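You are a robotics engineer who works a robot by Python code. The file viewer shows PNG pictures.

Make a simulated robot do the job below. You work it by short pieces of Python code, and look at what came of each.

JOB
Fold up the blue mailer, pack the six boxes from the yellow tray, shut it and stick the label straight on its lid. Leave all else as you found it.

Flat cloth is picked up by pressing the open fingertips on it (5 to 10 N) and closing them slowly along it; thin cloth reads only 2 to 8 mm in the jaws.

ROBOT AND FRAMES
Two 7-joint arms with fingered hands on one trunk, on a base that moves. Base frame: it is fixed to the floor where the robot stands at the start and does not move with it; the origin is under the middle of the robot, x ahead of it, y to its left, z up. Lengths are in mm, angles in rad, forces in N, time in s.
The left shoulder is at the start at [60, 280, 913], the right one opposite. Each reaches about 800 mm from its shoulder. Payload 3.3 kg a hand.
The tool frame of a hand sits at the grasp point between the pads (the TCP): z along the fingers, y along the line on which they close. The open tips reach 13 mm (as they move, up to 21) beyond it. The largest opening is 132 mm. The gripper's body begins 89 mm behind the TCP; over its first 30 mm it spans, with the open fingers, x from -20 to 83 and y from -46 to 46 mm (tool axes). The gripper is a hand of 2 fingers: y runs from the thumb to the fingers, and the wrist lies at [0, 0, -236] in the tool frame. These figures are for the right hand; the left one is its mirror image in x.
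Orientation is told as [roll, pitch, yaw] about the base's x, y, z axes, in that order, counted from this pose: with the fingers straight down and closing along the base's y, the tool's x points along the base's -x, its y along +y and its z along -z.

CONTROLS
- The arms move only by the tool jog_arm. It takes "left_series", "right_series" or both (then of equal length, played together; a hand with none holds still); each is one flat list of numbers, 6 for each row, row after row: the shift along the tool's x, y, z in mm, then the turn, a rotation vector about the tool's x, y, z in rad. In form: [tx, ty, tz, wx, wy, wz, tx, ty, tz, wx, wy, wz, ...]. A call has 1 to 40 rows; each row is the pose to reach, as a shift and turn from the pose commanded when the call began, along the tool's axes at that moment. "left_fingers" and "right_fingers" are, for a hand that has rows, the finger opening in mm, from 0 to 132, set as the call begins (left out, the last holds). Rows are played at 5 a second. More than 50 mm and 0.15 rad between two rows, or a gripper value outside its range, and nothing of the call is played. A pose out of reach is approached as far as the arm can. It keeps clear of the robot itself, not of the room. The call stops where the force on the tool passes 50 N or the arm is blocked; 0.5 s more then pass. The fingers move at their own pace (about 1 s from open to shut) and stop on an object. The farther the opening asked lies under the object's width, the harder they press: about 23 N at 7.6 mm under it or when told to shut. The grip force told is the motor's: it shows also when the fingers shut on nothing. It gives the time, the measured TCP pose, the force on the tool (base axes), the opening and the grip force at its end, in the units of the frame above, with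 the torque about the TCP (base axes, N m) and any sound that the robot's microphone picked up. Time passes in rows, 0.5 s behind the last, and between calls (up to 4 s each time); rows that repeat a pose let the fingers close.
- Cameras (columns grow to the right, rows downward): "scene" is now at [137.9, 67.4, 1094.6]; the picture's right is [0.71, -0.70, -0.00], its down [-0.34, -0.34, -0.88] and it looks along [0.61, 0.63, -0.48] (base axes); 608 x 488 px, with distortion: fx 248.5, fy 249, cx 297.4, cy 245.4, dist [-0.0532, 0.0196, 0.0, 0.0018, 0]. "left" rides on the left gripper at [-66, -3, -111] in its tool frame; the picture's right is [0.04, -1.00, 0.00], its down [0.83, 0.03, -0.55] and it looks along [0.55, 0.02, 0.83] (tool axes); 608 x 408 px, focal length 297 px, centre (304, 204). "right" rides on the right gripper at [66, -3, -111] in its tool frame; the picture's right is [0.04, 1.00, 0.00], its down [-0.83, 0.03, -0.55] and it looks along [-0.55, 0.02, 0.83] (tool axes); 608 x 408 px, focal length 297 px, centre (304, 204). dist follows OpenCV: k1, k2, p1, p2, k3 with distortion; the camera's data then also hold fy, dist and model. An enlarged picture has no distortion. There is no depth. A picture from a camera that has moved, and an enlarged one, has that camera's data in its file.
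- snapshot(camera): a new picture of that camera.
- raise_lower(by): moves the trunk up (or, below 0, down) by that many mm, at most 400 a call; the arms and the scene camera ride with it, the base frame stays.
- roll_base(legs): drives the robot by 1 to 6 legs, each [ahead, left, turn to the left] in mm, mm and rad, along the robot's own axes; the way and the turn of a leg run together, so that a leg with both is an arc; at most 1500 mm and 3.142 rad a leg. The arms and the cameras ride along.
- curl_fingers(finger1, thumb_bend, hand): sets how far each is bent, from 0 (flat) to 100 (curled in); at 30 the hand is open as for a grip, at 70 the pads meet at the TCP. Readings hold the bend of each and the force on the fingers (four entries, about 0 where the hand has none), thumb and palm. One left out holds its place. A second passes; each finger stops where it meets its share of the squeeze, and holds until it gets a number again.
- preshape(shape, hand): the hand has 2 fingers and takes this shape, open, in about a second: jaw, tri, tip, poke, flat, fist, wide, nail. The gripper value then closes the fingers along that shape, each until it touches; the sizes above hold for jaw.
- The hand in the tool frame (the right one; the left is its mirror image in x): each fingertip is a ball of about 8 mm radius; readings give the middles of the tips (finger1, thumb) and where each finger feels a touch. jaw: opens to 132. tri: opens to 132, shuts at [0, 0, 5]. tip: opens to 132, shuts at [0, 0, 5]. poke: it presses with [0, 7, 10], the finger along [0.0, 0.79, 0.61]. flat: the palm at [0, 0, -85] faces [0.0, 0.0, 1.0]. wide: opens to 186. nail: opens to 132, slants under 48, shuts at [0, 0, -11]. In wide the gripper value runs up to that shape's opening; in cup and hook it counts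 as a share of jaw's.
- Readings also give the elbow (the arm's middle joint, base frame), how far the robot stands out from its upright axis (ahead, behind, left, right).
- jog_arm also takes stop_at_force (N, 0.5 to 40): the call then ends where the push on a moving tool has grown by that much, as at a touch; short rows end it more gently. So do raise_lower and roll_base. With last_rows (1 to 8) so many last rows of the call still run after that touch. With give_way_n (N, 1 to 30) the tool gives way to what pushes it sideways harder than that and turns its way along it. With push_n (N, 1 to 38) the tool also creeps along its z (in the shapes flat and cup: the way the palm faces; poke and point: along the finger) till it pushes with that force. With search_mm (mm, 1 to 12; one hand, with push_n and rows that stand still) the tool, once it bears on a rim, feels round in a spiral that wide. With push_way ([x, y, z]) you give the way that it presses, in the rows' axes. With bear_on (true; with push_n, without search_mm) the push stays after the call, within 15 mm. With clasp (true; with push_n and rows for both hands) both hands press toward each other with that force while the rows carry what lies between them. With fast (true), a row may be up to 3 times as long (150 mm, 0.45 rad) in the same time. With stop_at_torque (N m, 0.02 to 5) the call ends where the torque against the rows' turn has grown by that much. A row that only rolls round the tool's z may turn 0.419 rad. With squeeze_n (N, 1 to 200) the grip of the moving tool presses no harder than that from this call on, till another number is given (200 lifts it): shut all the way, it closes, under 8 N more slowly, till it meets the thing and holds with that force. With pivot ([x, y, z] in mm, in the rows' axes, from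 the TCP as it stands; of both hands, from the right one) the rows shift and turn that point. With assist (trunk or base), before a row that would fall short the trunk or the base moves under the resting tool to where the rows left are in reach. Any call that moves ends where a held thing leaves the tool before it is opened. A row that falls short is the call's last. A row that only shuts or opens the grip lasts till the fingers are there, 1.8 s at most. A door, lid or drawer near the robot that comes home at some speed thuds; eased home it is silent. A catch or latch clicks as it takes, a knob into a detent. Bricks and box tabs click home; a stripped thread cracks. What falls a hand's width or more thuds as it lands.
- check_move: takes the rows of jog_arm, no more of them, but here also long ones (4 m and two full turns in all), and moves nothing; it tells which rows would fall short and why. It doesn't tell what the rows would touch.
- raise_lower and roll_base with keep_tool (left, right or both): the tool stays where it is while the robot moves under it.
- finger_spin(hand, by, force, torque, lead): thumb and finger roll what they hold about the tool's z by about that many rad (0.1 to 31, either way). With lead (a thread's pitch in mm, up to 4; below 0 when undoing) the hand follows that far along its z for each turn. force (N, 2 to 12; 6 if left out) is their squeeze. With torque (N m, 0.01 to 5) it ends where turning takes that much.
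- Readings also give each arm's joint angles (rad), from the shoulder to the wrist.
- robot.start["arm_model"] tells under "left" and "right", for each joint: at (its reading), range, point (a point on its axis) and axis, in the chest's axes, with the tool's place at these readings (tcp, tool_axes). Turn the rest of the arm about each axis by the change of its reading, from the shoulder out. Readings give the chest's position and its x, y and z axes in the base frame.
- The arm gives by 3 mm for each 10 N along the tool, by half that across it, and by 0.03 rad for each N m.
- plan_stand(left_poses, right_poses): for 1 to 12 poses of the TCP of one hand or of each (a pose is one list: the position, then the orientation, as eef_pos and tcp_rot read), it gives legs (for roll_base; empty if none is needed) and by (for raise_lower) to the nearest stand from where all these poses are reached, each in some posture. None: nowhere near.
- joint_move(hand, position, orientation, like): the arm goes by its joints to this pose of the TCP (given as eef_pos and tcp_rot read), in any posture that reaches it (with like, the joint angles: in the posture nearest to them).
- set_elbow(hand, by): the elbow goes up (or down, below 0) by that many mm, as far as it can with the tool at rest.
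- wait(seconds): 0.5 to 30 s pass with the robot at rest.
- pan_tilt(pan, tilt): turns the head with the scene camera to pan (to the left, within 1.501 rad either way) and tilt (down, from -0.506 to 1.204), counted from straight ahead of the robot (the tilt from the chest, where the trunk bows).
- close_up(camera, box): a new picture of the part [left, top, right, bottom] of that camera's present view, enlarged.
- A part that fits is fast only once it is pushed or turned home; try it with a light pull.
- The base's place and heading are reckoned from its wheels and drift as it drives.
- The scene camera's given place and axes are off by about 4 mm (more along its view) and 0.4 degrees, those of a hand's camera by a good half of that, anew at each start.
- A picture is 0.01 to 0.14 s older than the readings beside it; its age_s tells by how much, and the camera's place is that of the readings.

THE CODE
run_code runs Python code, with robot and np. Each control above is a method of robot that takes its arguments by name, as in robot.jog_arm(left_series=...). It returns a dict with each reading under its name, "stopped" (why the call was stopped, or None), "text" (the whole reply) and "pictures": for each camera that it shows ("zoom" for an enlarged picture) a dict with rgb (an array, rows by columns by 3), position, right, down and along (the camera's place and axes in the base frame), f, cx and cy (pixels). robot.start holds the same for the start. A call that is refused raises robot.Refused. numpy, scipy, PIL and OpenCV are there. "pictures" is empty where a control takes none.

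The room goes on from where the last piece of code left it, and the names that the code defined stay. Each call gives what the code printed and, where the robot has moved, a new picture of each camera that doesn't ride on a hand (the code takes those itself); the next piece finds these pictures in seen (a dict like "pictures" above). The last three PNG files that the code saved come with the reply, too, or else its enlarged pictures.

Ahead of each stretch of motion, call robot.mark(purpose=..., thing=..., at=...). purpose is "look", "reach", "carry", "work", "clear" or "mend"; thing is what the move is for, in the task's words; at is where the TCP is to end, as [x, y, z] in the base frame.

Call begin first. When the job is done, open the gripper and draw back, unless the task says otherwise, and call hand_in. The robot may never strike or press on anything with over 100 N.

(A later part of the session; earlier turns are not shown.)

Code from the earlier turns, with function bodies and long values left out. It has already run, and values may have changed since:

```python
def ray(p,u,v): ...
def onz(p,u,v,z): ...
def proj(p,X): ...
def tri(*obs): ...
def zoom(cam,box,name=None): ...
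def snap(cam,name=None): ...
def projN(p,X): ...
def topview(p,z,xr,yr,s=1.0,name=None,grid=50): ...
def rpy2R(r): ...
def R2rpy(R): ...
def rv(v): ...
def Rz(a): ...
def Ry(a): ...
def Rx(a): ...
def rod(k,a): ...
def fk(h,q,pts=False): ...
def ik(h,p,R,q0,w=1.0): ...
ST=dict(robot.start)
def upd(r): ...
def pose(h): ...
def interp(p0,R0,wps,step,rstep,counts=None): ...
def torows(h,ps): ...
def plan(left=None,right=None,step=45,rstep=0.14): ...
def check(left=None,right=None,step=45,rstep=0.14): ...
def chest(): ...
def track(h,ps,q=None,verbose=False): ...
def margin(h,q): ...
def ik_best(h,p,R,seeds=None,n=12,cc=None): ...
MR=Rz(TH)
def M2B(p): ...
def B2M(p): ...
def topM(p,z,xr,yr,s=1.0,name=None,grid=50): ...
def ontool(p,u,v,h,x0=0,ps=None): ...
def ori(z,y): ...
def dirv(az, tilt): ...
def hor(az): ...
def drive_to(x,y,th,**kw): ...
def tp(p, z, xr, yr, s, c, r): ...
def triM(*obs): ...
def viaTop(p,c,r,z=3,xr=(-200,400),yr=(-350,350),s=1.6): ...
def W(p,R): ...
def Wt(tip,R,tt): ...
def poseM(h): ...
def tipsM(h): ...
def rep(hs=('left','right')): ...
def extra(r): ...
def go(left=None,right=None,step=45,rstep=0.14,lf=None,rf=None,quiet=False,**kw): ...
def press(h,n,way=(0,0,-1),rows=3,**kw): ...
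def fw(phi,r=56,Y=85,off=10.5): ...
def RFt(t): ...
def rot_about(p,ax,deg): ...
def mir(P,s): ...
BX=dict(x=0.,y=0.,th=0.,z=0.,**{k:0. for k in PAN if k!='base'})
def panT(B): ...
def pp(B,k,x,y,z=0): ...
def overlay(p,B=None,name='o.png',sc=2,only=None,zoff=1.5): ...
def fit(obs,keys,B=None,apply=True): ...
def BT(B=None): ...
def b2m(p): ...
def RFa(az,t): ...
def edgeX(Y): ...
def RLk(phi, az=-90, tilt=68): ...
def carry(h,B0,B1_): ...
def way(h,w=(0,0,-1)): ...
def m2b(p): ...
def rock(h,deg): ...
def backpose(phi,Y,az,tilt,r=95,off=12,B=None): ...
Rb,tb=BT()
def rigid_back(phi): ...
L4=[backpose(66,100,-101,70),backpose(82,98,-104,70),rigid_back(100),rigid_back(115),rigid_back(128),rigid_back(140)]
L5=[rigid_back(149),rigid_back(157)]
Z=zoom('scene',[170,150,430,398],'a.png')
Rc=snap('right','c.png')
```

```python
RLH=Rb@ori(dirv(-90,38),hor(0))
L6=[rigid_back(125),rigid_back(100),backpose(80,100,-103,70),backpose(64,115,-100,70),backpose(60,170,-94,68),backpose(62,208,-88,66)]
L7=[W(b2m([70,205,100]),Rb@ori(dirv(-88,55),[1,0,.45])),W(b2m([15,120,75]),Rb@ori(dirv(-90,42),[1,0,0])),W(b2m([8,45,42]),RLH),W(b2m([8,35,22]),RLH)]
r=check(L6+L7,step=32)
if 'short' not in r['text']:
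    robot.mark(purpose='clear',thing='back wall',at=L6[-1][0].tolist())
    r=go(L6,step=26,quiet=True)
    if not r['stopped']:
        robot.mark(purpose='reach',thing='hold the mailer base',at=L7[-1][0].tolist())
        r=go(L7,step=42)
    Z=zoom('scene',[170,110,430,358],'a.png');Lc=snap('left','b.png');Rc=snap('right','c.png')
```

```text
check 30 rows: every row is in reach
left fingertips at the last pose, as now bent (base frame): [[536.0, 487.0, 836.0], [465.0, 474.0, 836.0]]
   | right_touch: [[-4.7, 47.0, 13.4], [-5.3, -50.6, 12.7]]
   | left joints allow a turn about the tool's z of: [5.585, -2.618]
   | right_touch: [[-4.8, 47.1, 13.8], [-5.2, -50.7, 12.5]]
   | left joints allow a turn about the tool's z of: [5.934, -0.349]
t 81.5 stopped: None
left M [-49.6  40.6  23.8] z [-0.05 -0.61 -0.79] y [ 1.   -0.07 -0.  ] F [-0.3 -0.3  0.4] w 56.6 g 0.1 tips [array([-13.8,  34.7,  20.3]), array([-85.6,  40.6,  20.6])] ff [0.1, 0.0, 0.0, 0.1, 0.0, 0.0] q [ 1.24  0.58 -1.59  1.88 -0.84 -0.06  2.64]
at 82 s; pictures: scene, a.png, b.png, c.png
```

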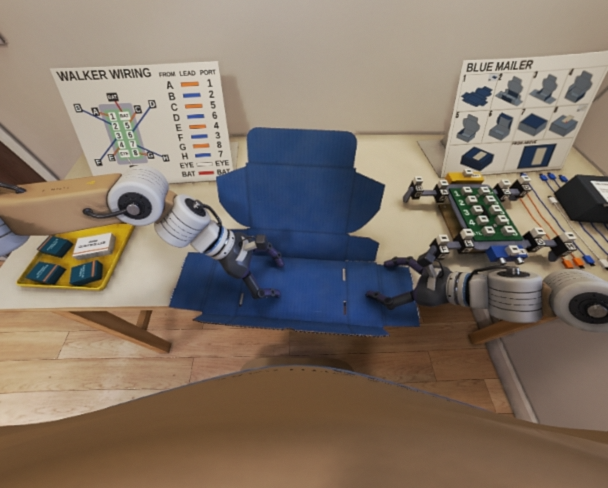

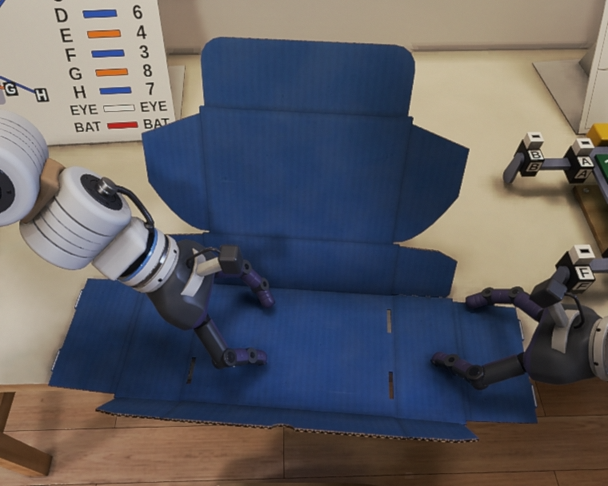

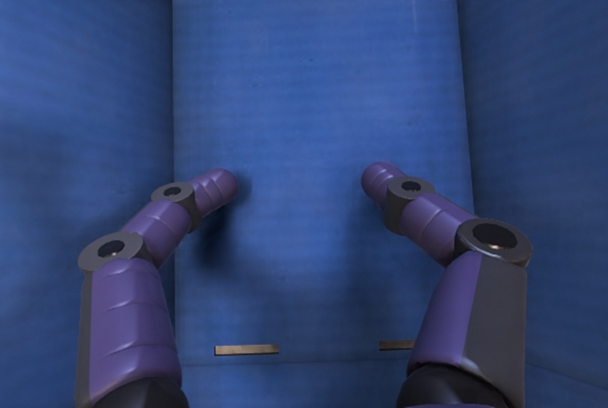

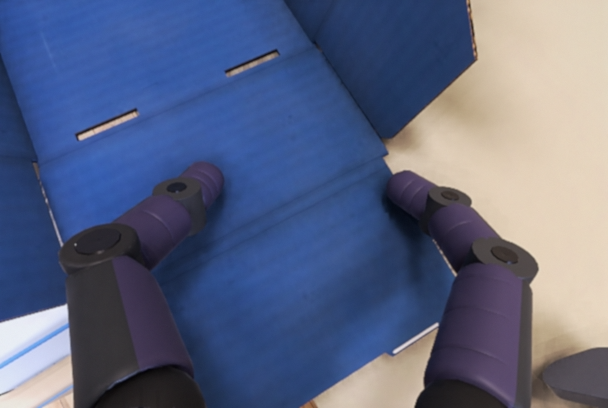

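```python
BX.update(back=62,lid=3)
fit([(Z,'inL',(70,270.3,1.5),(89,279)),(Z,'inL',(-70,270.3,1.5),(49,385)),(Z,'inR',(-70,-270.3,1.5),(537,423)),(Z,'inR',(70,-270.3,1.5),(517,307)),(Z,'base',(-24,-113.5,1.5),(391,371)),
(Z,'wingR',(267,-172.5,0),(469,149)),(Z,'wingL',(267,172.5,0),(142,133)),(Z,'beR',(131,-188.8,0),(457,261)),(Z,'lid',(296,109.4,0),(199,106)),(Z,'lid',(296,-109.4,0),(413,117)),(Z,'back',(148,-117.5,0),(399,244)),(Rc,'beR',(131,-188.8,0),(476,59)),
(Z,'feR',(-132,-188.8,0),(478,441)),(Z,'feL',(-132,188.8,0),(95,409))],['x','y','th','front','back','lid','wingL','wingR'])
overlay(Z);Rb,tb=BT()
```

```text
{'x': -59.9, 'y': 5.0, 'th': -4.2, 'front': 59.0, 'back': 61.6, 'lid': 3.1, 'wingL': 7.4, 'wingR': 0.1} res mm [-0.3 -0.7  0.6 -0.6  0.3 -0.3 -1.4  0.9 -0.7 -0.1 -0.7  0.5  1.4  1.   0.2  0.   2.1  1.4 -0.8  1.4  0.4  0.6  0.1 -3.3  0.3 -0.6  0.9  0.7]
at 82 s; pictures: o.png
```

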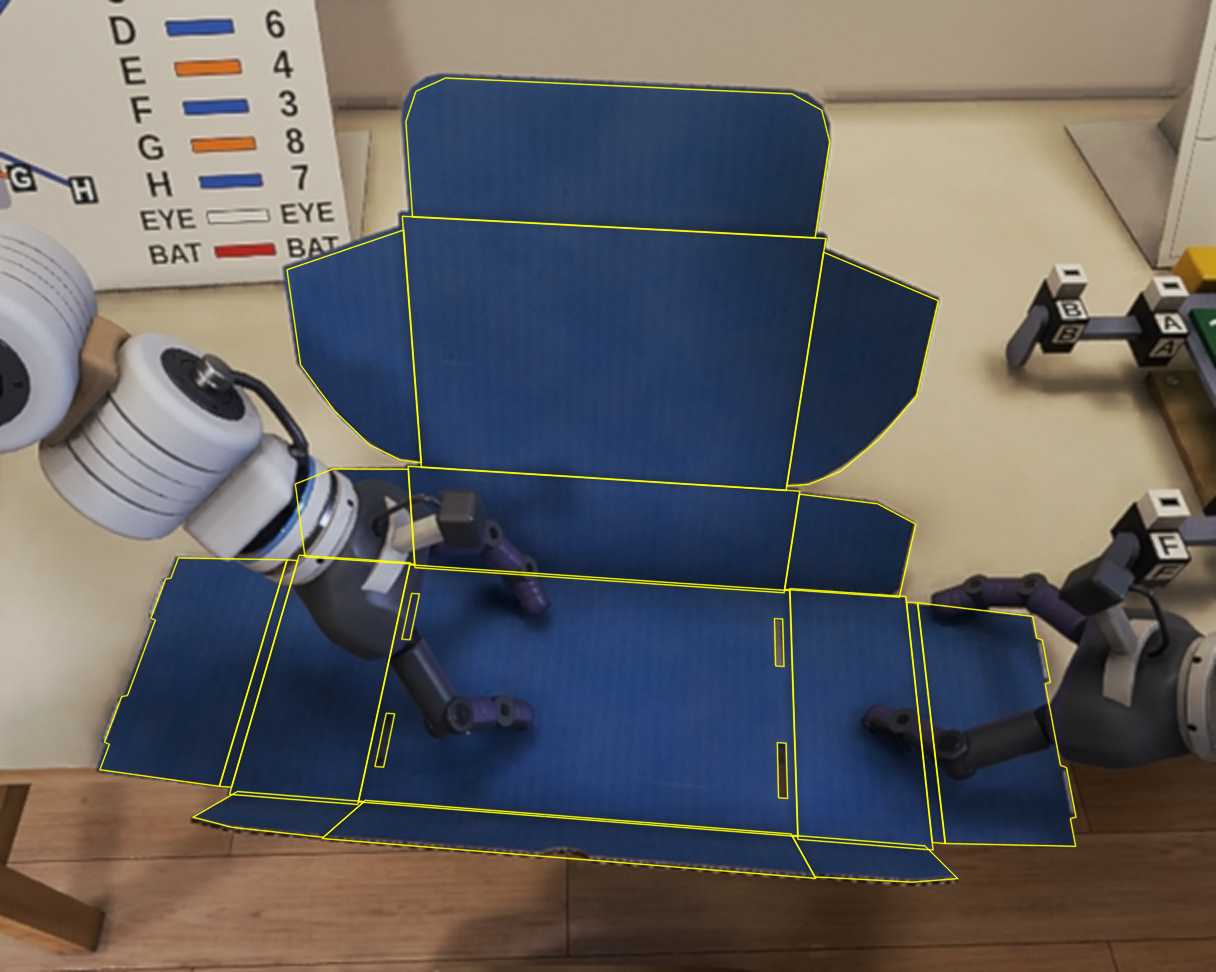

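```python
def RSL(t): return BT()[0]@ori(dirv(-90,t),[1,0,0])
Lw=[W(b2m([3,120,40]),RSL(55)),W(b2m([0,205,24]),RSL(68))]
r=check(Lw+[W(b2m([0,174,11]),RSL(68)),W(b2m([0,165,44]),RSL(62)),W(b2m([0,90,47]),RSL(55))])
if 'short' not in r['text']:
    robot.mark(purpose='reach',thing='left ears',at=Lw[-1][0].tolist())
    r=go(Lw,lf=100)
    r=upd(robot.preshape(shape='wide',hand='left'));rep(('left',));print(ST['left_fingertips'])
    Z=zoom('scene',[140,190,320,350],'a.png');Lc=snap('left');overlay(Lc,name='b.png')
```

```text
check 9 rows: every row is in reach
left fingertips at the last pose, as now bent (base frame): [[516.0, 539.0, 863.0], [445.0, 527.0, 864.0]]
   | right_touch: [[-5.1, 46.9, 13.9], [-4.7, -49.6, 13.7]]
   | left joints allow a turn about the tool's z of: [5.585, -1.396]
t 83.7 stopped: None
left M [-46.6 209.3  22.4] z [-0.06 -0.93 -0.37] y [ 1.   -0.06 -0.  ] F [-0.  -0.5 -1.1] w 97.6 g 0.1 tips [array([ 11.7, 201. ,  20.8]), array([-105. ,  209.5,   21. ])] ff [0.1, 0.1, 0.0, 0.1, 0.1, 0.0] q [ 0.98  1.03 -1.59  1.47 -0.54  0.87  2.04]
t 84.6 stopped: None
left M [-47.  209.7  22.2] z [-0.06 -0.93 -0.37] y [ 1.   -0.06 -0.  ] F [ 0.  -0.3  0.1] w 186.1 g 0.0 tips [array([ 54.4, 214.1,  26.3]), array([-145.5,  228.5,   27.2])] ff [0.0, 0.0, 0.1, 0.0, 0.0, 0.0] q [ 0.98  1.03 -1.59  1.48 -0.54  0.87  2.04]
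[[0.1, 101.0, -11.5], [0.1, -99.5, -13.4]]
at 85 s; pictures: scene, a.png, b.png
```

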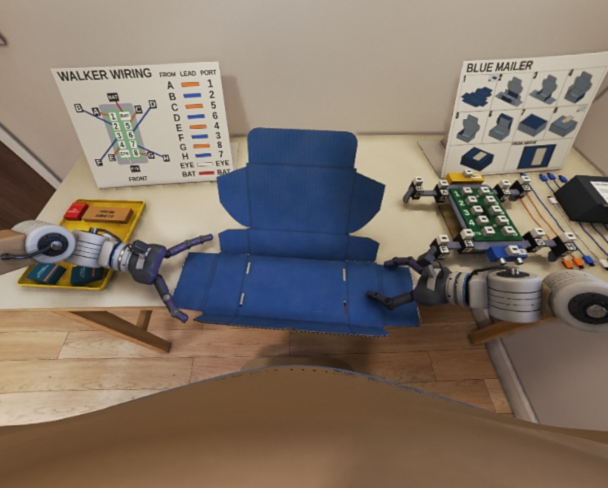

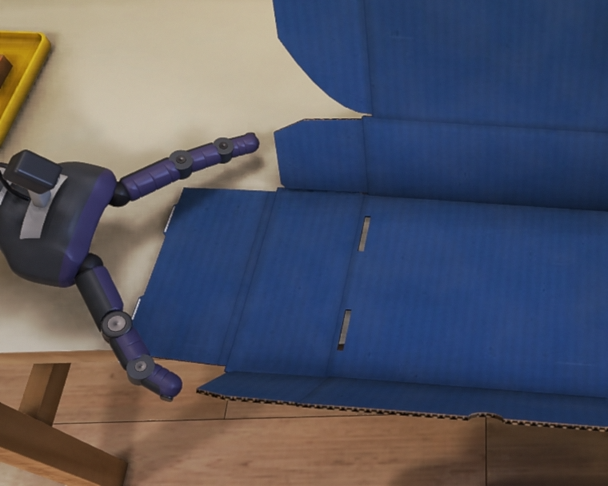

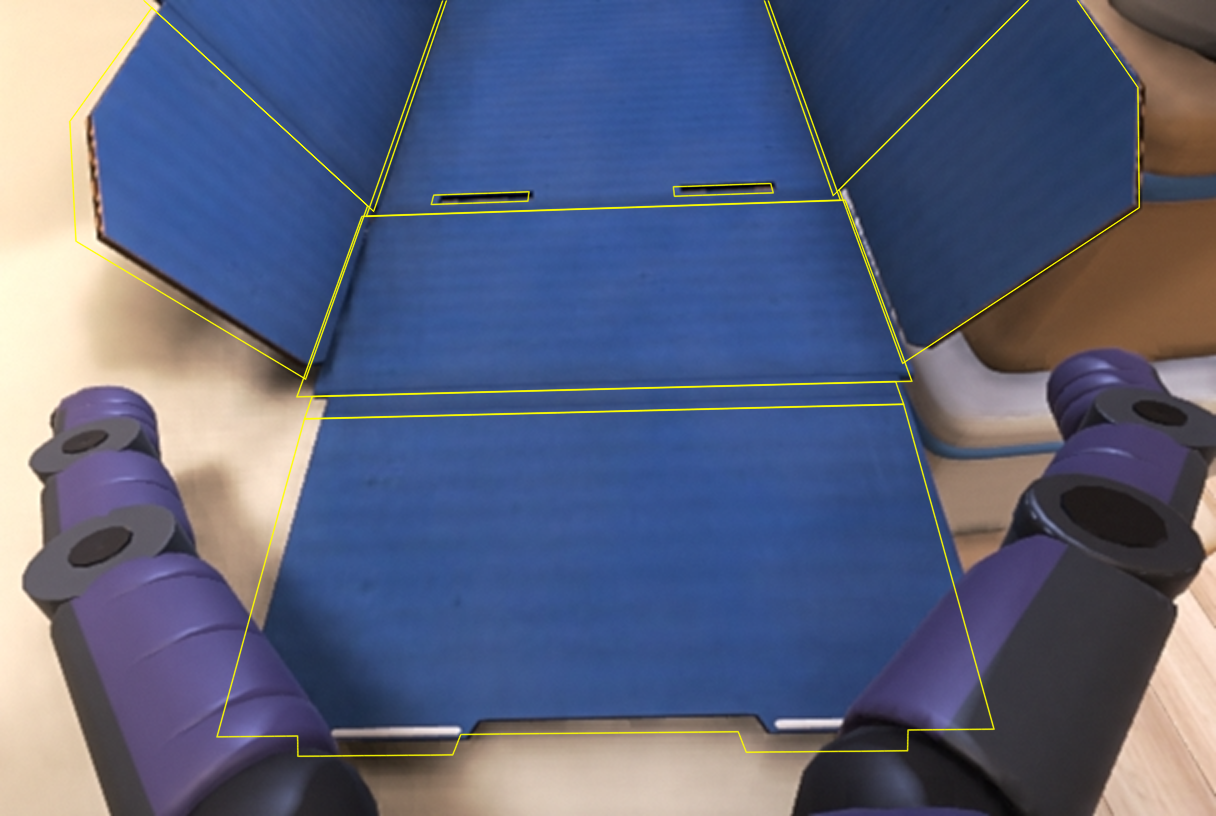

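```python
robot.mark(purpose='reach',thing='left ears',at=M2B(b2m([-1,170,10])).tolist())
r=go([W(b2m([-1,186,13]),RSL(68)),W(b2m([-1,169,11]),RSL(68))],step=25)
Lc=snap('left','b.png')
if not r['stopped'] and abs(ST['left_force'][1])<5:
    robot.mark(purpose='work',thing='fold the left ears in',at=M2B(b2m([-1,88,47])).tolist())
    r=go([W(b2m([-1,168,22]),RSL(67)),W(b2m([-1,163,36]),RSL(64)),W(b2m([-1,152,44]),RSL(61)),W(b2m([-1,130,47]),RSL(58)),W(b2m([-1,108,47]),RSL(55)),W(b2m([-1,88,47]),RSL(53))],step=25,lf=84)
    Z=zoom('scene',[170,150,370,350],'a.png');Lc=snap('left','c.png')
```

```text
| right_touch: [[-5.1, 46.1, 14.3], [-4.8, -50.9, 13.1]]
   | left joints allow a turn about the tool's z of: [5.585, -1.396]
t 85.5 stopped: None
left M [-47.8 172.9   9.8] z [-0.07 -0.93 -0.37] y [ 1.   -0.07 -0.  ] F [0.6 0.  0.3] w 186.1 g 0.1 tips [array([ 54.9, 177.4,  14.9]), array([-147.7,  193.5,   15.6])] ff [0.0, 0.0, 0.0, 0.0, 0.3, 0.0] q [ 0.94  0.96 -1.57  1.49 -0.51  0.79  2.06]
   | left_touch: [[-2.7, 40.1, -68.9], [-3.4, -97.1, -1.7]]
   | right_touch: [[-4.5, 47.0, 13.9], [-4.8, -46.6, 12.9]]
   | left joints allow a turn about the tool's z of: [5.585, -0.698]
t 87.3 stopped: None
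left M [-57.6  98.6  48.2] z [-0.08 -0.79 -0.6 ] y [ 0.99 -0.1   0.  ] F [-2.3 13.6  0.6] w 158.8 g 7.0 tips [array([23.3, 90.1, 48.4]), array([-148.3,  112.7,   51.2])] ff [1.6, 0.0, 0.0, 0.1, 18.8, 0.0] q [ 1.11  0.88 -1.52  1.88 -0.68  0.27  2.37]
at 87 s; pictures: scene, b.png, a.png, c.png
```

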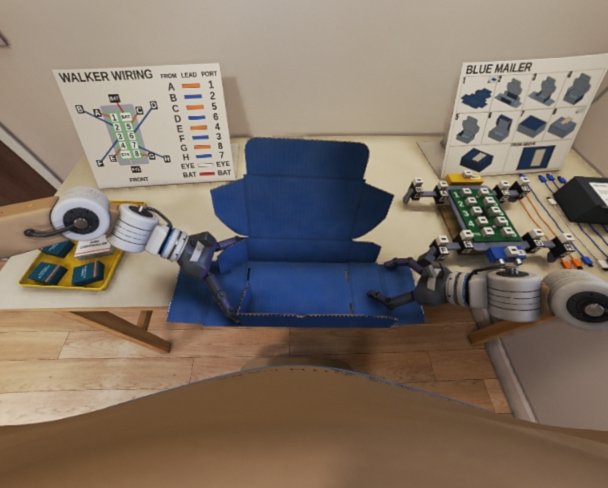

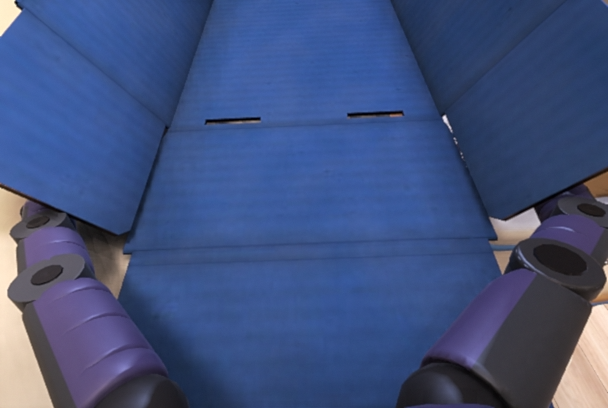

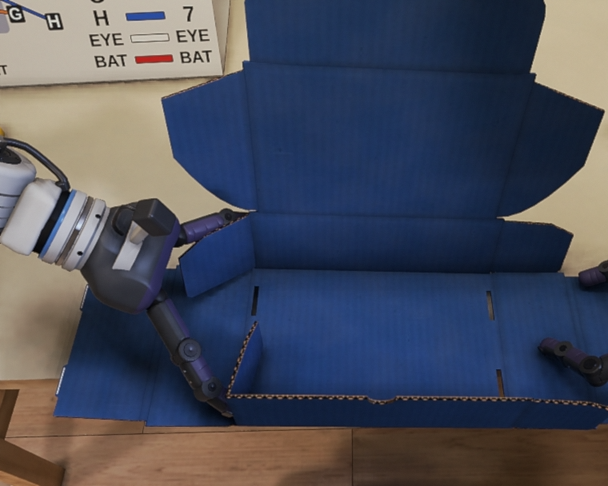

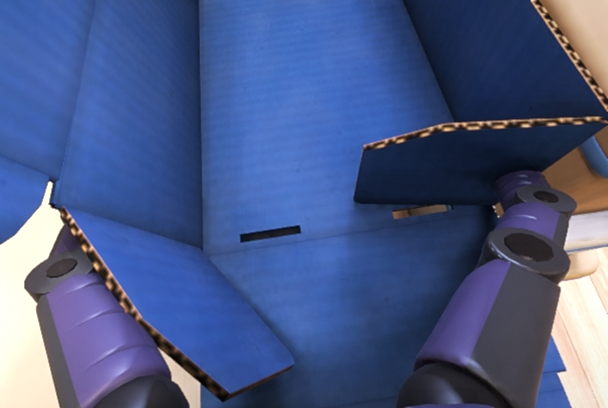

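```python
Z2=zoom('scene',[150,120,440,352]);Rc=snap('right')
BX.update(th=1,x=-72,front=85,back=65,feL=95,beL=55)
fit([(Z,'inL',(-70,270.3,1.5),(55,416)),(Z,'base',(24,113.5,1.5),(255,315)),(Z,'base',(56,-113.5,1.5),(489,290)),(Z,'base',(24,-113.5,1.5),(492,320)),(Z,'base',(-24,-113.5,1.5),(499,369)),
(Z,'wingL',(267,172.5,0),(162,98)),(Z,'beR',(131,-188.8,0),(573,233)),(Z,'lid',(296,109.4,0),(243,62)),(Z,'lid',(296,-109.4,0),(536,75)),(Z,'back',(148,-117.5,0),(499,218)),
(Z,'front',(-149,117.5,0),(228,396)),(Z,'feL',(-132,188.8,0),(257,322)),(Z,'beL',(131,188.8,0),(180,259)),(Z,'beL',(79,188.8,0),(187,297)),(Lc,'feL',(-132,188.8,0),(364,147)),(Lc,'beL',(131,188.8,0),(225,398))],['x','y','th','front','back','lid','feL','beL'])
overlay(Z2);overlay(Lc,name='b.png');overlay(Rc,name='c.png');Rb,tb=BT()
print([m2b(t).round(1) for t in tipsM('right')],[m2b(t).round(1) for t in tipsM('left')],[m2b([edgeX(Y),Y,0]).round(1) for Y in (-270,-120,0,120,270)],ST['left_fingertips'],ST['left_bend'])
```

```text
{'x': -71.5, 'y': -2.7, 'th': -0.8, 'front': 87.2, 'back': 74.5, 'lid': -2.5, 'feL': 107.4, 'beL': 37.9} res mm [ 11.6  -5.    2.4   1.3  -0.1   1.1  -0.2   0.8  -2.4  -0.2   1.3   4.9   0.7   2.2  -3.6   3.7 -13.3  -3.2   2.4   2.4  -5.5   4.1   4.1   3.9
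   2.9   1.6   7.1   2.1  -2.6   5.4  -5.9   3.1]
[array([  66.3, -211.7,   12.3]), array([  -6.1, -164.5,   13.9])] [array([93.5, 94.1, 48.4]), array([-78.4, 114.3,  51.2])] [array([ -14.3, -267.5,    0. ]), array([ -21.9, -117.6,    0. ]), array([-28. ,   2.3,   0. ]), array([-34.1, 122.2,   0. ]), array([-41.7, 272.1,   0. ])] [[-0.1, 81.3, 0.0], [0.2, -91.7, -5.5]] [24.0, 7.0]
at 87 s; pictures: o.png, b.png, c.png
```

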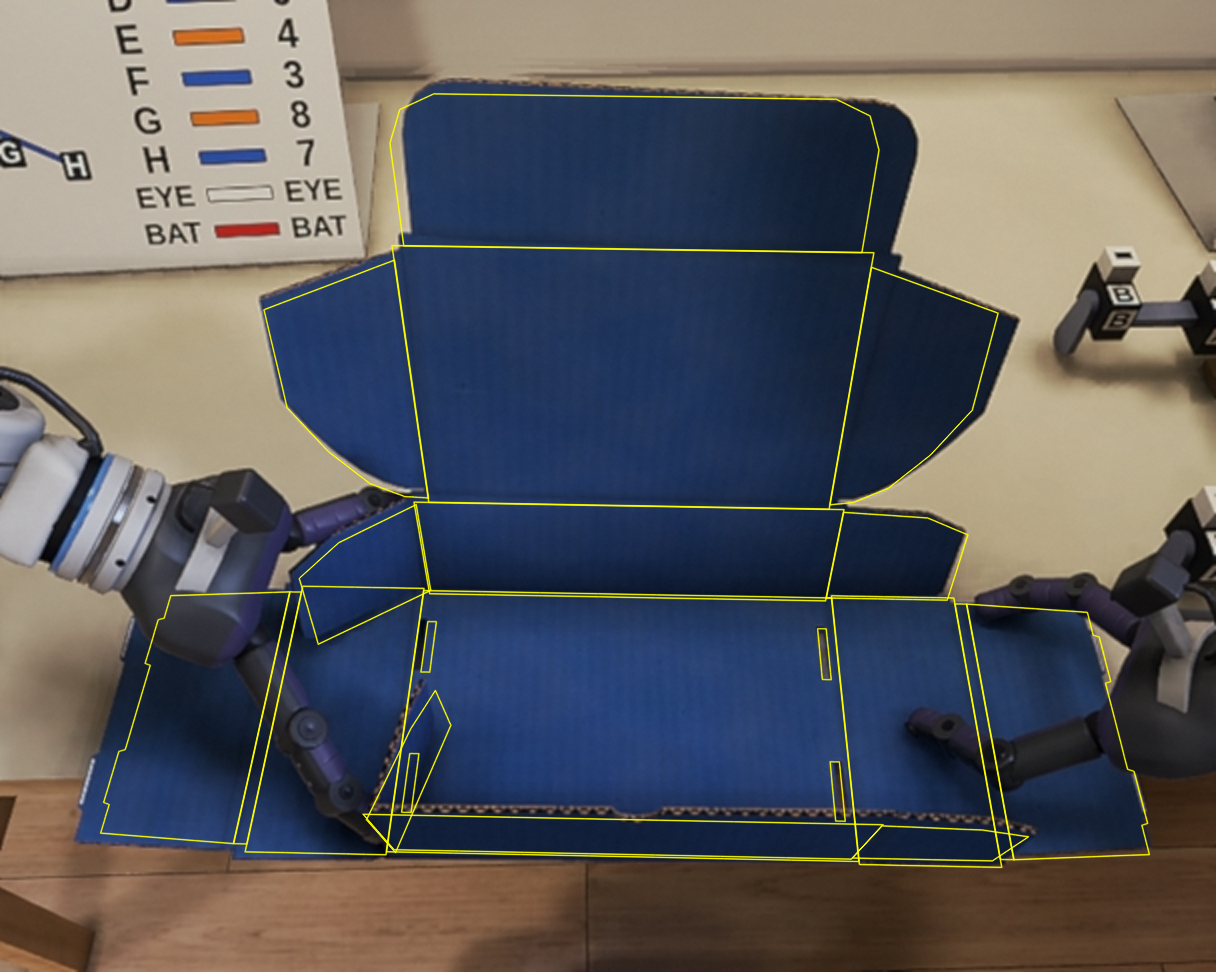

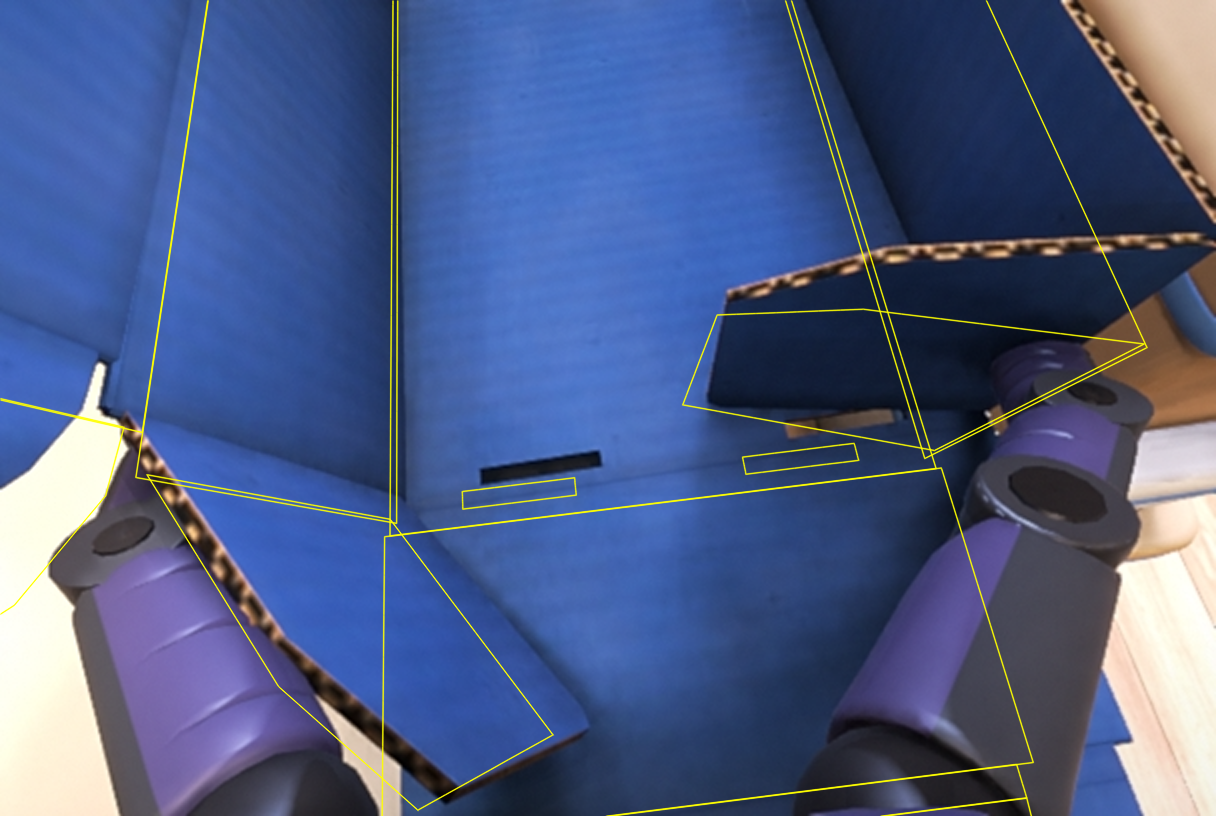

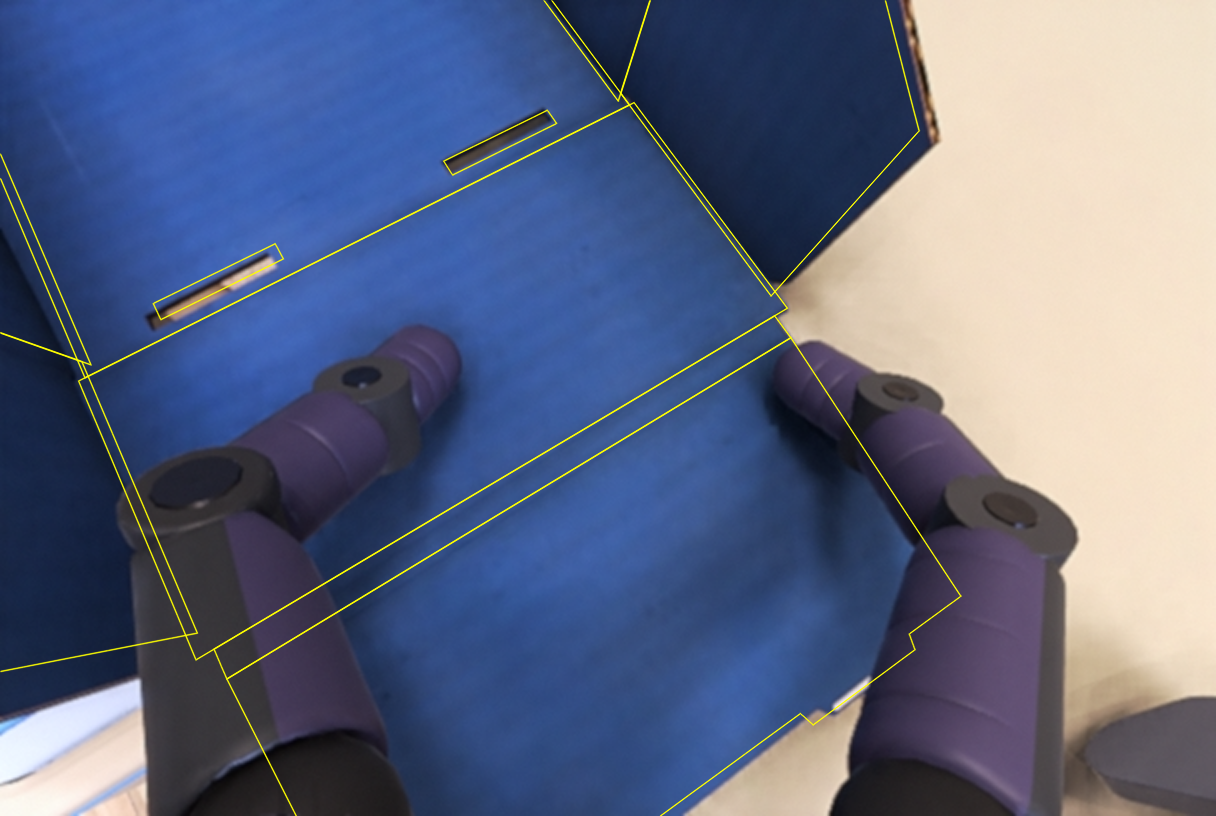

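```python
BX.update(x=-71,y=-1,th=-0.8);Rb,tb=BT()
robot.mark(purpose='mend',thing='left ears',at=M2B(b2m([0,150,36])).tolist())
r=go([W(b2m([8,122,42]),RSL(56)),W(b2m([2,150,36]),RSL(60)),W(b2m([2,150,36]),RSL(60)),W(b2m([2,150,36]),RSL(60))],step=18,lf=84)
rep(('right',));print(ST['left_fingertips'],ST['left_bend'])
Z=zoom('scene',[150,120,440,352],'a.png');Lc=snap('left','c.png')
```

```text
| left_mean force: [1.13, 1.41, 0.83]
   | left_touch: [[-1.2, 51.9, 9.8], [-3.7, -53.3, 11.9]]
   | right_mean force: [1.7, -0.9, 18.82]
   | right_touch: [[-4.8, 44.6, 14.8], [-4.4, -52.3, 12.4]]
   | left joints allow a turn about the tool's z of: [5.411, -0.698]
t 89.1 stopped: None
left M [-65.8 144.8  36.8] z [ 0.01 -0.87 -0.5 ] y [1.   0.02 0.  ] F [ 0.4  0.5 -0.1] w 101.2 g 5.6 tips [array([ -8.7, 140. ,  33.9]), array([-120.9,  138.5,   33. ])] ff [1.3, 0.0, 0.0, 0.0, 0.4, 0.1] q [ 0.94  1.06 -1.5   1.88 -0.49  0.38  2.27]
t 89.1 stopped: None
right M [ -47.1 -191.9   15.1] z [ 0.43  0.62 -0.66] y [ 0.83 -0.56  0.  ] F [ 0.2 -0.7 19.6] w 73.4 g 0.1 tips [array([  -8.5, -212.6,   12.5]), array([ -83.2, -161.7,   11.8])] ff [9.4, 0.0, 0.0, 0.0, 10.9, 0.0] q [ 0.44  1.2  -1.11  2.21 -0.33 -0.32  2.52]
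[[-0.3, 57.0, 6.4], [0.6, -55.2, 6.6]] [40.0, 46.0]
at 90 s; pictures: scene, a.png, c.png
```

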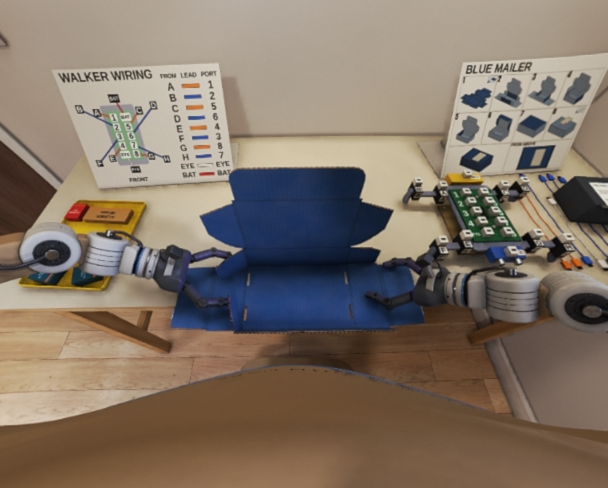

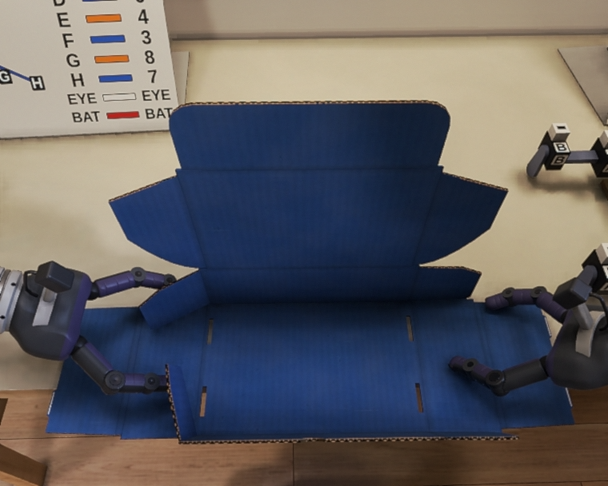

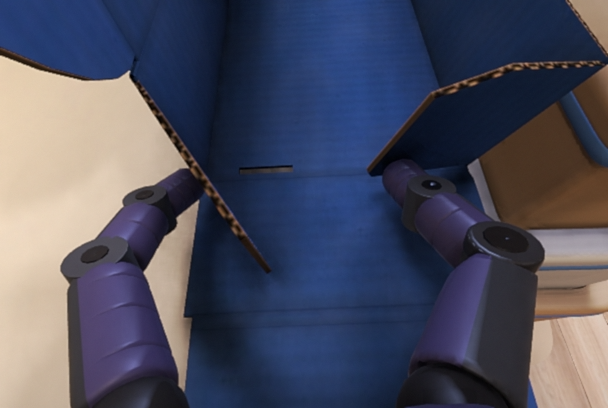

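```python
r=upd(robot.check_move(left_series=[0]*6)) if 0 else None
Z=zoom('scene',[150,120,440,352]);Lc=snap('left')
BX.update(front=70,back=85,feL=75,beL=45,lid=3)
fit([(Z,'inL',(-70,270.3,1.5),(46,431)),(Z,'inL',(70,270.3,1.5),(87,308)),(Z,'inR',(-70,-270.3,1.5),(574,425)),(Z,'base',(24,-113.5,1.5),(411,341)),(Z,'base',(-24,-113.5,1.5),(417,383)),(Z,'base',(-24,113.5,1.5),(205,386)),
(Z,'wingR',(267,-172.5,0),(508,191)),(Z,'beR',(131,-188.8,0),(481,273)),(Z,'lid',(296,109.4,0),(176,169)),(Z,'lid',(296,-109.4,0),(443,167)),(Z,'back',(148,-117.5,0),(420,265)),
(Z,'front',(-149,117.5,0),(180,441)),(Z,'feR',(-132,-188.8,0),(518,437)),(Z,'feL',(-132,188.8,0),(167,366)),(Z,'beL',(131,188.8,0),(141,307)),(Lc,'feL',(-132,188.8,0),(434,94)),(Lc,'feL',(-79,188.8,0),(370,172)),(Lc,'beL',(79,188.8,0),(268,270))],['x','y','th','front','back','lid','feL','beL'])
overlay(Z);overlay(Lc,name='b.png');Rb,tb=BT()
print([m2b(t).round(1) for t in tipsM('right')],[m2b(t).round(1) for t in tipsM('left')],[m2b([edgeX(Y),Y,0]).round(1) for Y in (-270,-120,0,120,270)])
```

```text
{'x': -77.6, 'y': -2.8, 'th': 0.9, 'front': 70.9, 'back': 84.5, 'lid': 5.5, 'feL': 75.6, 'beL': 36.0} res mm [ 1.4 -0.6 -8.6  0.3  1.4  0.1  1.2  0.8  0.4  0.1  0.8 -0.9 -0.2 -0.7  1.5 -0.2  1.8  0.4  0.1  0.5  0.3 -1.2 -0.7  2.5  0.9  1.2  1.5 -1.2  2.5
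  0.8  1.   0.4 -3.8  2.8 -0.7  1.7]
[array([  65.8, -210.9,   12.5]), array([  -8.1, -158.8,   11.8])] [array([ 71.2, 141.7,  33.9]), array([-41., 142.,  33.])] [array([ -16.2, -267. ,    0. ]), array([ -19.3, -116.9,    0. ]), array([-21.8,   3.2,   0. ]), array([-24.3, 123.2,   0. ]), array([-27.5, 273.3,   0. ])]
at 90 s; pictures: o.png, b.png
```

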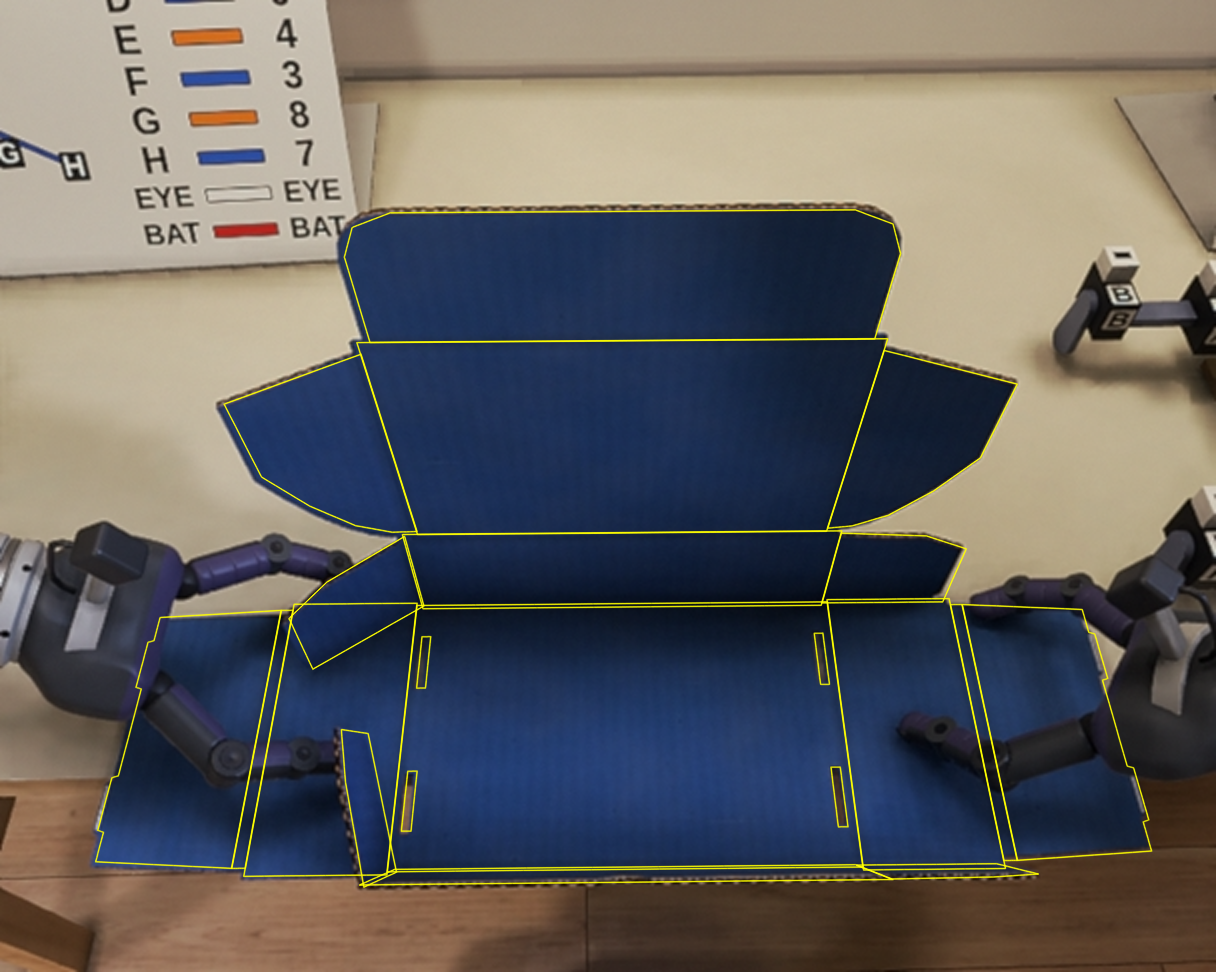

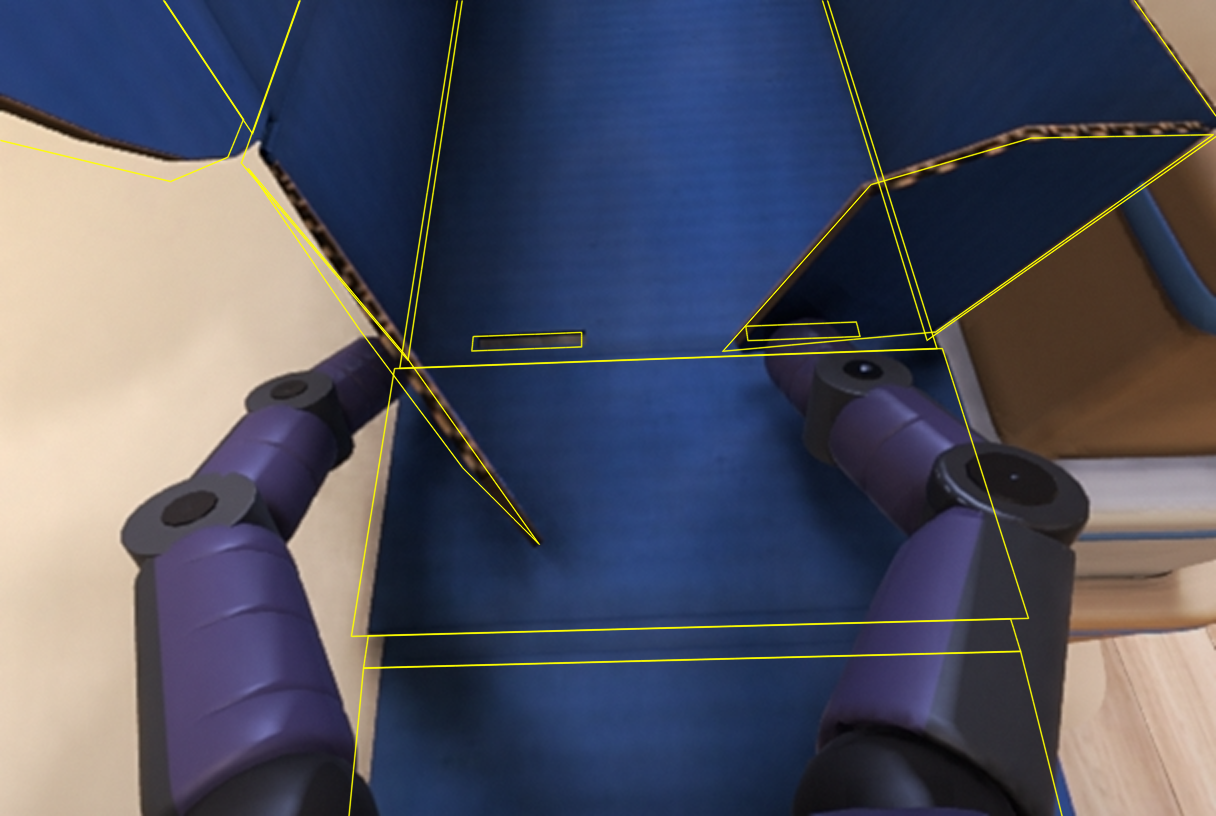

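```python
robot.mark(purpose='work',thing='fold the left ears in',at=M2B(b2m([0,96,40])).tolist())
r=go([W(b2m([6,151,37]),RSL(60)),W(b2m([-1,148,38]),RSL(60)),W(b2m([-1,134,40]),RSL(59)),W(b2m([0,115,40]),RSL(58)),W(b2m([0,96,40]),RSL(57))],step=14)
rep(('right',));print(ST['left_fingertips'],ST['left_bend'])
Z=zoom('scene',[150,120,440,352],'a.png');Lc=snap('left','c.png')
```

```text
| left_touch: [[-4.6, 49.9, 14.4], [-4.8, -53.6, 12.8]]
   | right_touch: [[-4.5, 46.2, 14.7], [-4.7, -49.7, 13.2]]
   | left joints allow a turn about the tool's z of: [5.411, -0.524]
t 91.9 stopped: None
left M [-80.6  91.3  39.5] z [ 0.01 -0.84 -0.54] y [ 1.    0.01 -0.  ] F [-0.1  1.5  0.5] w 79.7 g 1.2 tips [array([-33.1,  87.8,  36.7]), array([-129. ,   87.8,   37.3])] ff [0.7, 0.1, 0.0, 0.0, 0.8, 0.0] q [ 0.98  0.96 -1.54  2.   -0.49  0.16  2.38]
t 91.9 stopped: None
right M [ -48.4 -191.2   16.1] z [ 0.43  0.62 -0.66] y [ 0.83 -0.56  0.01] F [-1.6 -0.2 21.4] w 73.7 g 0.1 tips [array([  -8.9, -214. ,   13.6]), array([ -83.3, -162.5,   11.8])] ff [10.4, 0.0, 0.0, 0.0, 10.8, 0.1] q [ 0.44  1.2  -1.11  2.22 -0.34 -0.32  2.52]
[[0.1, 47.4, 4.8], [0.3, -48.5, 3.7]] [46.0, 46.0]
at 92 s; pictures: scene, a.png, c.png
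```

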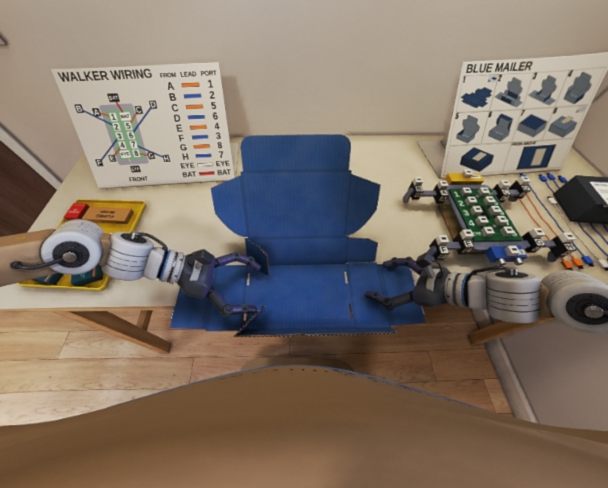

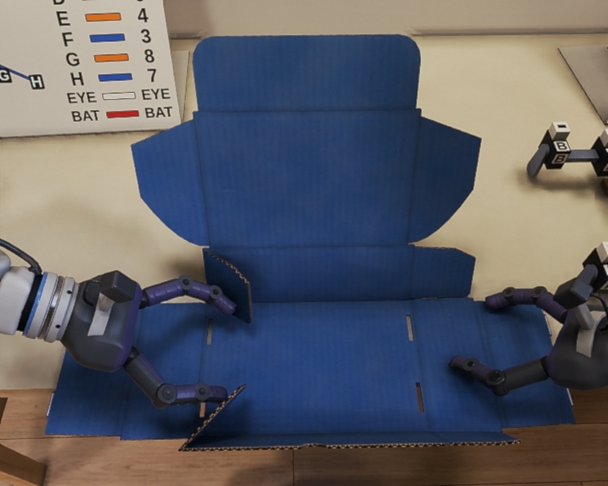

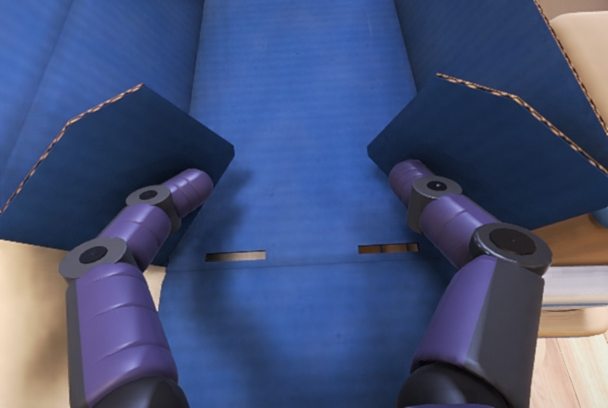

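```python
BX.update(front=62,back=58,feL=130,beL=130,lid=3)
fit([(Z,'inL',(-70,270.3,1.5),(46,432)),(Z,'inR',(-70,-270.3,1.5),(574,425)),(Z,'base',(24,-113.5,1.5),(411,341)),(Z,'base',(-24,-113.5,1.5),(417,383)),(Z,'base',(24,113.5,1.5),(209,344)),
(Z,'wingR',(267,-172.5,0),(481,139)),(Z,'beR',(131,-188.8,0),(475,257)),(Z,'lid',(296,109.4,0),(192,111)),(Z,'lid',(296,-109.4,0),(422,109)),(Z,'back',(148,-117.5,0),(414,245)),
(Z,'front',(-149,117.5,0),(180,450)),(Z,'feR',(-132,-188.8,0),(519,442)),(Z,'feL',(-132,188.8,0),(244,385)),(Lc,'feL',(-132,188.8,0),(438,75)),(Lc,'beL',(131,188.8,0),(142,85))],['x','y','th','front','back','lid','feL','beL'])
Rb,tb=BT()
```

```text
{'x': -78.0, 'y': -2.3, 'th': 1.3, 'front': 68.1, 'back': 61.0, 'lid': 1.1, 'feL': 136.4, 'beL': 138.1} res mm [ 0.  -0.1  1.8 -2.1  0.8 -0.5  0.3 -1.1  0.2 -0.3 -0.1  0.3  1.5  1.5  2.8  1.8 -1.2  1.4  0.9  0.8 -1.2 -1.1  0.8 -2.1 -2.9  3.4  0.4  2.1 -1.5
  2.5]
at 92 s; pictures: none, as the robot has not moved
```

```python
def RSR(t): return BT()[0]@ori(dirv(90,t),[1,0,0])
robot.mark(purpose='work',thing='hold the mailer base',at=M2B(b2m([3,95,15])).tolist())
r=go([W(b2m([2,96,20]),RSL(55))],step=12,quiet=True)
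if not r['stopped']:
    press('left',18,rows=5,bear_on=True)
    p0,R0_=poseM('right')
    Rw=[W(p0+[-3,-2,18],R0_),W(b2m([0,-208,27]),RSR(68))]
    r=check(right=Rw+[W(b2m([0,-171,11]),RSR(68)),W(b2m([0,-160,38]),RSR(62)),W(b2m([0,-96,40]),RSR(57))])
    if 'short' not in r['text']:
        robot.mark(purpose='reach',thing='right ears',at=M2B(b2m([0,-171,11])).tolist())
        r=go(right=Rw)
        r=upd(robot.preshape(shape='wide',hand='right'));rep();print(ST['right_fingertips'])
    Z=zoom('scene',[150,120,460,368],'a.png');Rc=snap('right');overlay(Rc,name='b.png');Lc=snap('left','c.png')
```

```text
| left_touch: [[-4.1, 51.3, 12.1], [-4.9, -54.4, 12.4]]
   | right_touch: [[-4.7, 46.6, 13.9], [-5.3, -50.5, 12.6]]
   | left joints allow a turn about the tool's z of: [5.585, -0.698]
   | left_mean force: [-1.11, 2.09, 10.55]
   | left_touch: [[3.4, 49.7, 12.5], [4.1, -55.9, 11.8]]
   | right_mean force: [-1.03, 0.39, 21.16]
   | right_touch: [[-4.7, 46.9, 13.9], [-4.5, -50.0, 12.8]]
   | left joints allow a turn about the tool's z of: [5.585, -0.698]
t 94.1 stopped: None
left M [-76.4  94.2  13.8] z [ 0.02 -0.82 -0.57] y [1.   0.03 0.  ] F [ 0.4  2.7 18. ] w 78.9 g 0.3 tips [array([-28.9,  91.5,  11.1]), array([-124.8,   90.1,   11.4])] ff [8.1, 0.1, 0.1, 0.0, 10.4, 0.0] q [ 0.94  0.93 -1.56  1.94 -0.47  0.14  2.34]
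check 11 rows: every row is in reach
right fingertips at the last pose, as now bent (base frame): [[550.0, 359.0, 846.0], [463.0, 335.0, 847.0]]
   | left_touch: [[3.9, 49.8, 13.5], [4.4, -54.4, 12.7]]
   | right joints allow a turn about the tool's z of: [1.222, -5.411]
t 96.7 stopped: None
right M [ -72.4 -209.9   17.7] z [-0.02  0.92 -0.39] y [ 1.    0.01 -0.01] F [-1.   0.7  0. ] w 78.0 g 0.2 tips [array([ -27. , -205. ,   14.9]), array([-118.8, -206.3,   17.3])] ff [0.1, 0.1, 0.0, 0.1, 0.1, 0.0] q [ 0.64  1.1  -1.18  1.62 -0.69  0.7   1.97]
t 97.6 stopped: None
left M [-76.1  93.9  13.7] z [ 0.02 -0.82 -0.57] y [1.   0.03 0.  ] F [-0.9  2.9 18.5] w 78.4 g 0.3 tips [array([-27.8,  92.2,  11.7]), array([-125.5,   89.8,   11.1])] ff [9.0, 0.0, 0.0, 0.0, 10.7, 0.0] q [ 0.94  0.94 -1.56  1.95 -0.47  0.14  2.34]
right M [ -72.4 -210.    17.6] z [-0.02  0.92 -0.39] y [ 1.    0.01 -0.01] F [ 0.4 -0.4 -0.1] w 174.5 g 0.0 tips [array([  28.7, -219.2,   20.1]), array([-172.1, -222.9,   24. ])] ff [0.0, 0.1, 0.0, 0.1, 0.0, 0.0] q [ 0.64  1.1  -1.18  1.62 -0.69  0.7   1.97]
[[-0.9, 101.0, -11.1], [0.5, -99.9, -12.7]]
at 98 s; pictures: scene, a.png, b.png, c.png
```

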